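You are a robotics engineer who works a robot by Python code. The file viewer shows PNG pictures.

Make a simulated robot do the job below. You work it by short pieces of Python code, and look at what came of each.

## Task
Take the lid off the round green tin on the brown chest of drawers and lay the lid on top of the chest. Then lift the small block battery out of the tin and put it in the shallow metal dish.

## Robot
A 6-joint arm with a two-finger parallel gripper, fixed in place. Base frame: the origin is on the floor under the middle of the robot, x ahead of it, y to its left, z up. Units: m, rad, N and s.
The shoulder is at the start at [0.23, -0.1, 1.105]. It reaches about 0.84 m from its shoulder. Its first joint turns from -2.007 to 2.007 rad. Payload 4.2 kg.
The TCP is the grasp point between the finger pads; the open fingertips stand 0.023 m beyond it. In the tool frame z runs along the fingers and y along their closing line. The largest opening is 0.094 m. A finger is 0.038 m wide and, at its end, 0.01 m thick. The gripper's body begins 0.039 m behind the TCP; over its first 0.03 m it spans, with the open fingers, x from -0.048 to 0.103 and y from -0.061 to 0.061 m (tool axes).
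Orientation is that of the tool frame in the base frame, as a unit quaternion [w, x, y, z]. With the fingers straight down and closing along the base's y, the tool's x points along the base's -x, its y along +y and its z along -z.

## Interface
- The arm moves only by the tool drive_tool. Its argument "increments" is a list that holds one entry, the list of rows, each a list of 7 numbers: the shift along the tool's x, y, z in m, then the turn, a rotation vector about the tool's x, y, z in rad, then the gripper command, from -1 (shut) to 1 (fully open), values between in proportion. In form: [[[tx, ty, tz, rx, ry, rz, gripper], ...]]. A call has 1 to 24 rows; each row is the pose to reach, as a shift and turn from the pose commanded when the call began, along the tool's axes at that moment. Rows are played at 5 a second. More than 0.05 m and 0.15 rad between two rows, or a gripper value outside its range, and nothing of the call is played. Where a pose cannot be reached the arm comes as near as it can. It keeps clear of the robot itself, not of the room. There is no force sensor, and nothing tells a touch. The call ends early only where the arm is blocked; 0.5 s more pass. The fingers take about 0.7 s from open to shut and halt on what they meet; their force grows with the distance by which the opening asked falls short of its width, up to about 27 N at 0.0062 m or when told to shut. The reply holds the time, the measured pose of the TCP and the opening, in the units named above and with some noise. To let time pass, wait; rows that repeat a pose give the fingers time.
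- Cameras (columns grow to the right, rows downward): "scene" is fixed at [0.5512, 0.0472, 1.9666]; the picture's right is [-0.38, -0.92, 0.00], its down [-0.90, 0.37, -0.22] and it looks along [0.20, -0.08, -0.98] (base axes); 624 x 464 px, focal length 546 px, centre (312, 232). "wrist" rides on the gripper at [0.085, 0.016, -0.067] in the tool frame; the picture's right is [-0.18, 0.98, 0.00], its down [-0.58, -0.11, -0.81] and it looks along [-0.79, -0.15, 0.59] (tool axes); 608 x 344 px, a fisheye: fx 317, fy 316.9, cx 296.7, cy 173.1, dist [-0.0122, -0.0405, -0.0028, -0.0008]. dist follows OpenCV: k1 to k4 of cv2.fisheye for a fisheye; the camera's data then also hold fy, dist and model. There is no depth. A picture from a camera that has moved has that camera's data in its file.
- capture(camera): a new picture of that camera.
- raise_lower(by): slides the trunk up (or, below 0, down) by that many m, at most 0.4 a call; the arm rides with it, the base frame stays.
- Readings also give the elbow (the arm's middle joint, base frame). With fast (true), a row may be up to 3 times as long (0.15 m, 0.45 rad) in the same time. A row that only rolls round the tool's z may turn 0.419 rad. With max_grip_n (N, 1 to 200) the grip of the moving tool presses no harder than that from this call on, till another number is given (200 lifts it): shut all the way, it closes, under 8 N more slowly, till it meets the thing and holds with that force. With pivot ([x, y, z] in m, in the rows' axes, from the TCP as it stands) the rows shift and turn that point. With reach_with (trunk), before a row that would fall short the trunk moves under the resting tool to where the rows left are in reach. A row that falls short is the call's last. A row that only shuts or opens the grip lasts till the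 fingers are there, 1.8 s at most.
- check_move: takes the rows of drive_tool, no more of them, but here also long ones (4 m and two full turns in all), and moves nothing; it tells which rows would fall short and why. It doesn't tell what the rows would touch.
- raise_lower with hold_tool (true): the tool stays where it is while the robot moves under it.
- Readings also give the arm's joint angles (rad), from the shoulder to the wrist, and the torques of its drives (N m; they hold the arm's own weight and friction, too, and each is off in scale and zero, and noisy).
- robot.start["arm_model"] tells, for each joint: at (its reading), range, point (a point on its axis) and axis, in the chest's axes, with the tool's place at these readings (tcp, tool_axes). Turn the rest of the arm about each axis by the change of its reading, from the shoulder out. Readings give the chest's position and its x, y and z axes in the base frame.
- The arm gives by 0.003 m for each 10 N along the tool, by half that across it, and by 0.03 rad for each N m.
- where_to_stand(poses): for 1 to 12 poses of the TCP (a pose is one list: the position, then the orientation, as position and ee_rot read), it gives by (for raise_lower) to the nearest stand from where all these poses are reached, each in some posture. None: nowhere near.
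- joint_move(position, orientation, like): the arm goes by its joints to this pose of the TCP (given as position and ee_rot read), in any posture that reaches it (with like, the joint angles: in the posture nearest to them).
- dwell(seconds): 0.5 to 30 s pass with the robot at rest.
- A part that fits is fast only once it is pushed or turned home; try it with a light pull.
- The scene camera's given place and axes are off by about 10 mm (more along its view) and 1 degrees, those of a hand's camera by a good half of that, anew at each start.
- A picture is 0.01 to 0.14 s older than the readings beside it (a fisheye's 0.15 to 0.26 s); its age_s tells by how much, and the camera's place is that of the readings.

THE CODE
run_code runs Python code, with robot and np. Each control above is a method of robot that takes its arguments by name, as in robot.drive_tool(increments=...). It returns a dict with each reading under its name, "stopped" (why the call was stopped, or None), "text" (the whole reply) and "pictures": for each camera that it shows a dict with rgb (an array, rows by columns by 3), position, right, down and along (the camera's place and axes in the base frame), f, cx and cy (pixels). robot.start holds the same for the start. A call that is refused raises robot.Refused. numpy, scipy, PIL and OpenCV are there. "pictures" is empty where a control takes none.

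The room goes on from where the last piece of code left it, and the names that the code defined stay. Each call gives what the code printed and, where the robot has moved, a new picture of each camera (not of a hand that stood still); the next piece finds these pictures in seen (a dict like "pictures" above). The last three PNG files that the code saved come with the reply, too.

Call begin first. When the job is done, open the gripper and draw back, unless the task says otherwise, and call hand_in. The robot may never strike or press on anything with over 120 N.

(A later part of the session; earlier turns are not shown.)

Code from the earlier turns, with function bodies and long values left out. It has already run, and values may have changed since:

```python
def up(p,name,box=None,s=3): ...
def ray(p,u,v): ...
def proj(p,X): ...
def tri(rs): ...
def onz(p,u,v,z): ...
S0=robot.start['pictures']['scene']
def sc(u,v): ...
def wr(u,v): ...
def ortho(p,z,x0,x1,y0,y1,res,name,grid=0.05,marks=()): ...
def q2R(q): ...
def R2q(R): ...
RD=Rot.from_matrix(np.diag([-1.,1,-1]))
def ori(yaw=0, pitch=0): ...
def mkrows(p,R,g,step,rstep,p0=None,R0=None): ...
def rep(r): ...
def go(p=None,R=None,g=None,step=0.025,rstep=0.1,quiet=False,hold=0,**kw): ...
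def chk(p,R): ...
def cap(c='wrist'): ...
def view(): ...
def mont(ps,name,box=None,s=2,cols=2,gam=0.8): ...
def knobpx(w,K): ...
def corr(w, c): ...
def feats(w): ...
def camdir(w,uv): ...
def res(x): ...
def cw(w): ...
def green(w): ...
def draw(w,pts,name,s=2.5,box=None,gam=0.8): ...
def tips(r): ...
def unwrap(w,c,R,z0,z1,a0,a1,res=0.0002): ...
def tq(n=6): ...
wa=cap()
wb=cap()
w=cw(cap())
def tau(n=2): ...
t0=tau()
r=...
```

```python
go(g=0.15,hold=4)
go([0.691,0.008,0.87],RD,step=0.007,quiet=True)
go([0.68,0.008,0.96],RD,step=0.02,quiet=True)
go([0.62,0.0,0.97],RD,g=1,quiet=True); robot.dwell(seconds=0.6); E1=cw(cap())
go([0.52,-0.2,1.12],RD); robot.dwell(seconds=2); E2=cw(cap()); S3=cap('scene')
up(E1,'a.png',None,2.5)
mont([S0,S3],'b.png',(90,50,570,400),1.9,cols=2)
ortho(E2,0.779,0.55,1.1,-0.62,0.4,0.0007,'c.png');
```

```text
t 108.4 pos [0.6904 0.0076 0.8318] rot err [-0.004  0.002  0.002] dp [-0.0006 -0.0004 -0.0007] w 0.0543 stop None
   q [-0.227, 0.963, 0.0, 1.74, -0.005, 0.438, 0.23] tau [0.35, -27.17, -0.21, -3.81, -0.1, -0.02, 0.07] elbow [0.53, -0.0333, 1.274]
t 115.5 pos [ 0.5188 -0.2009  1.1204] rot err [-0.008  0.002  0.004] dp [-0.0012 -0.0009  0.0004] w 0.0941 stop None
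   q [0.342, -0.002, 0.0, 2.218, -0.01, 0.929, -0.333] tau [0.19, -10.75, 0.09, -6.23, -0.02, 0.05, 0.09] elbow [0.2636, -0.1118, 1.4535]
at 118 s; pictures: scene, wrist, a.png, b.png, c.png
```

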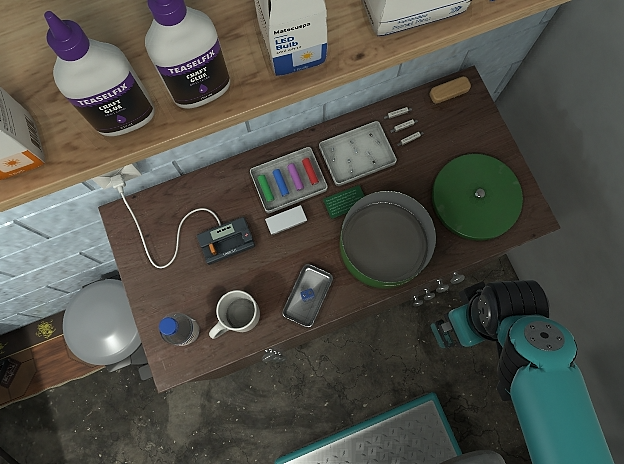

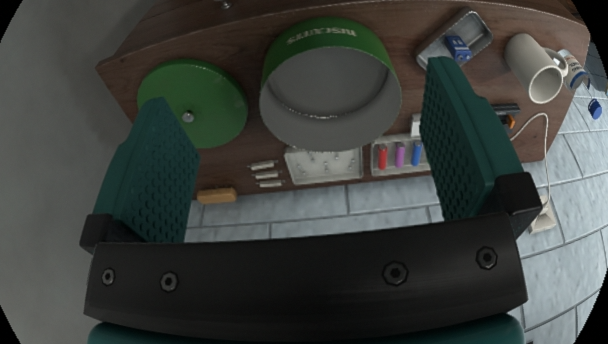

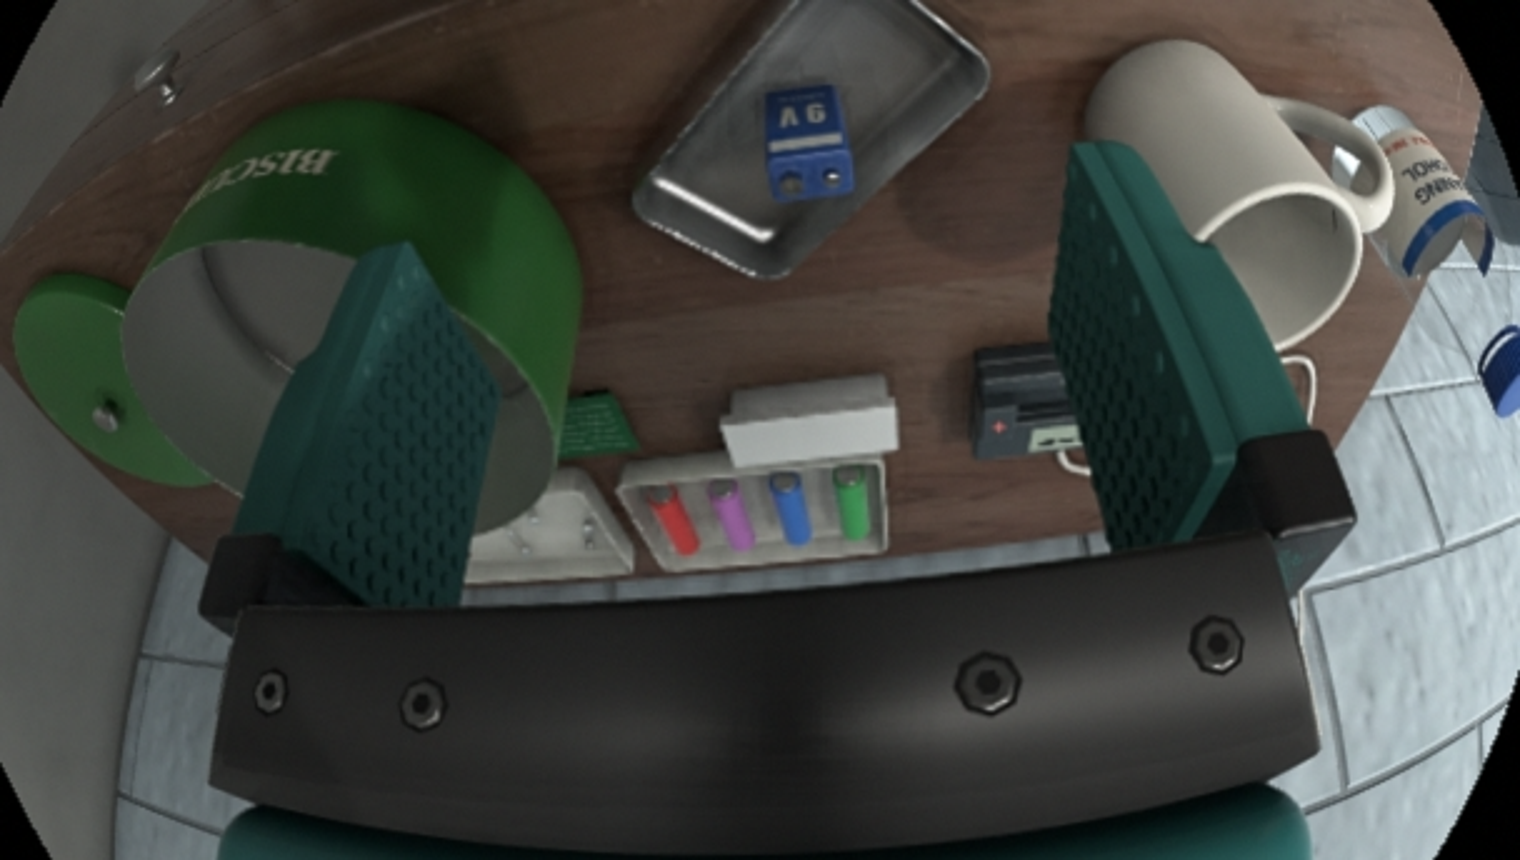

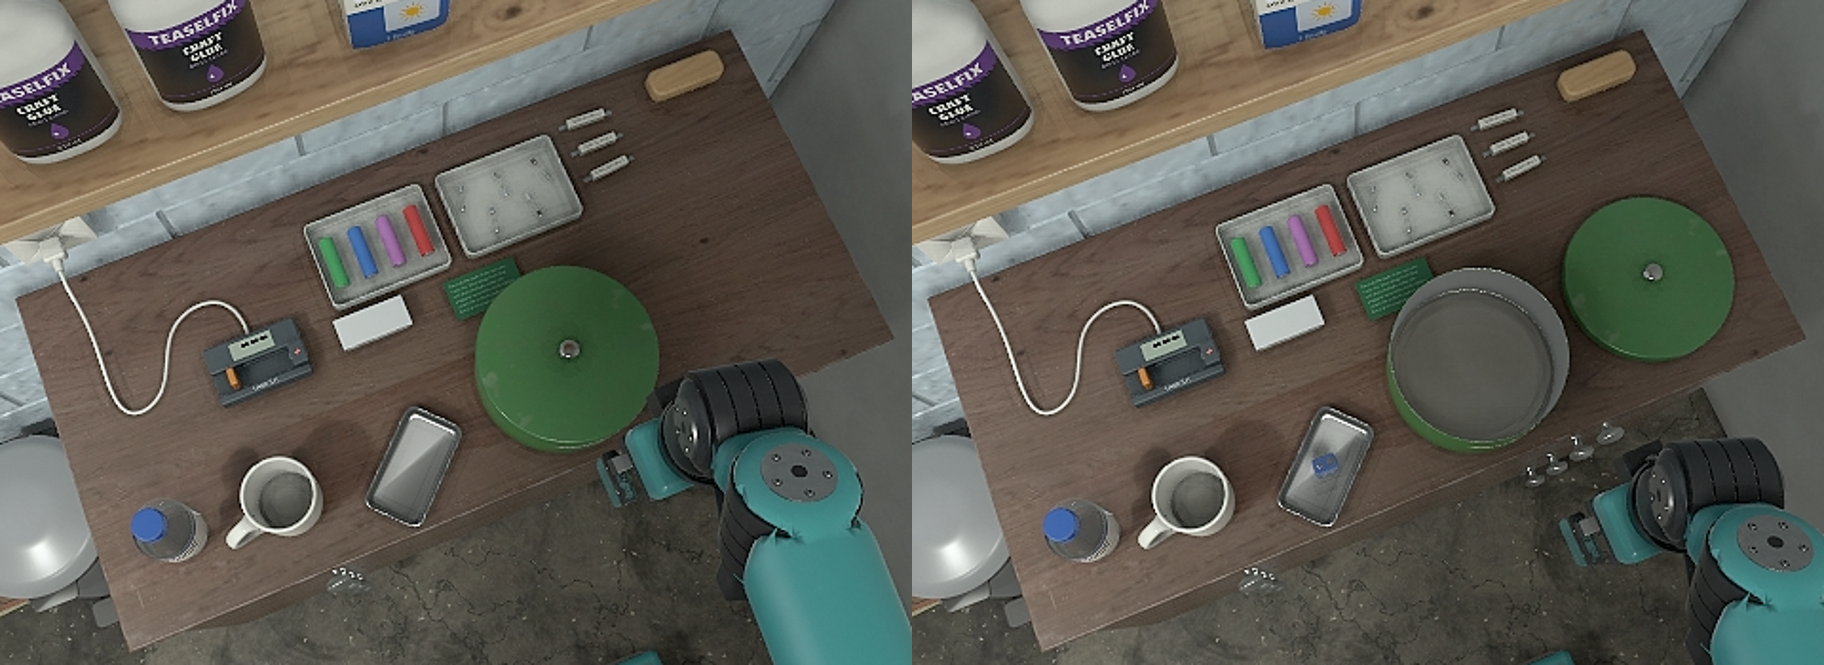

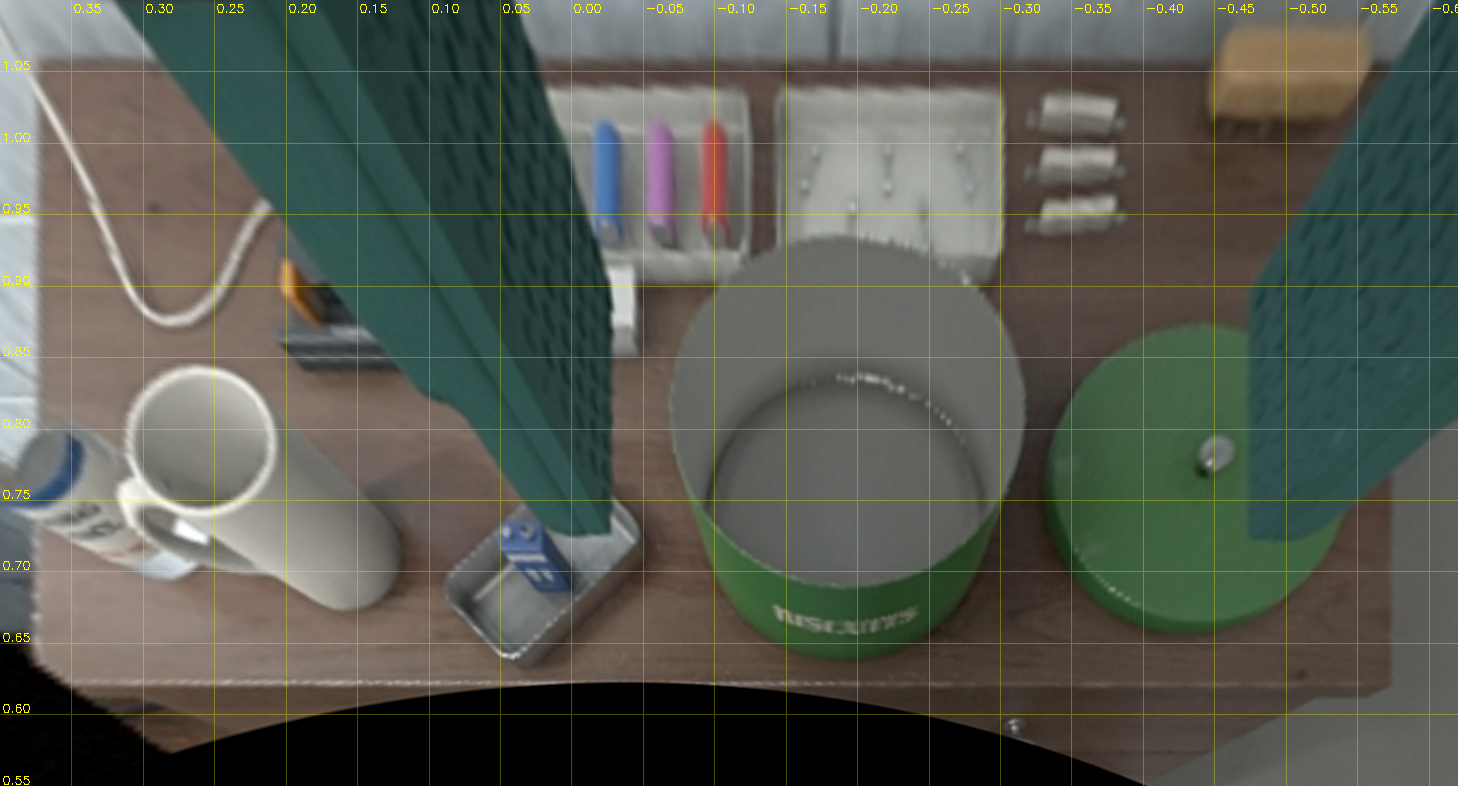

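Request:
hand_in()

```text
Handed in.
```

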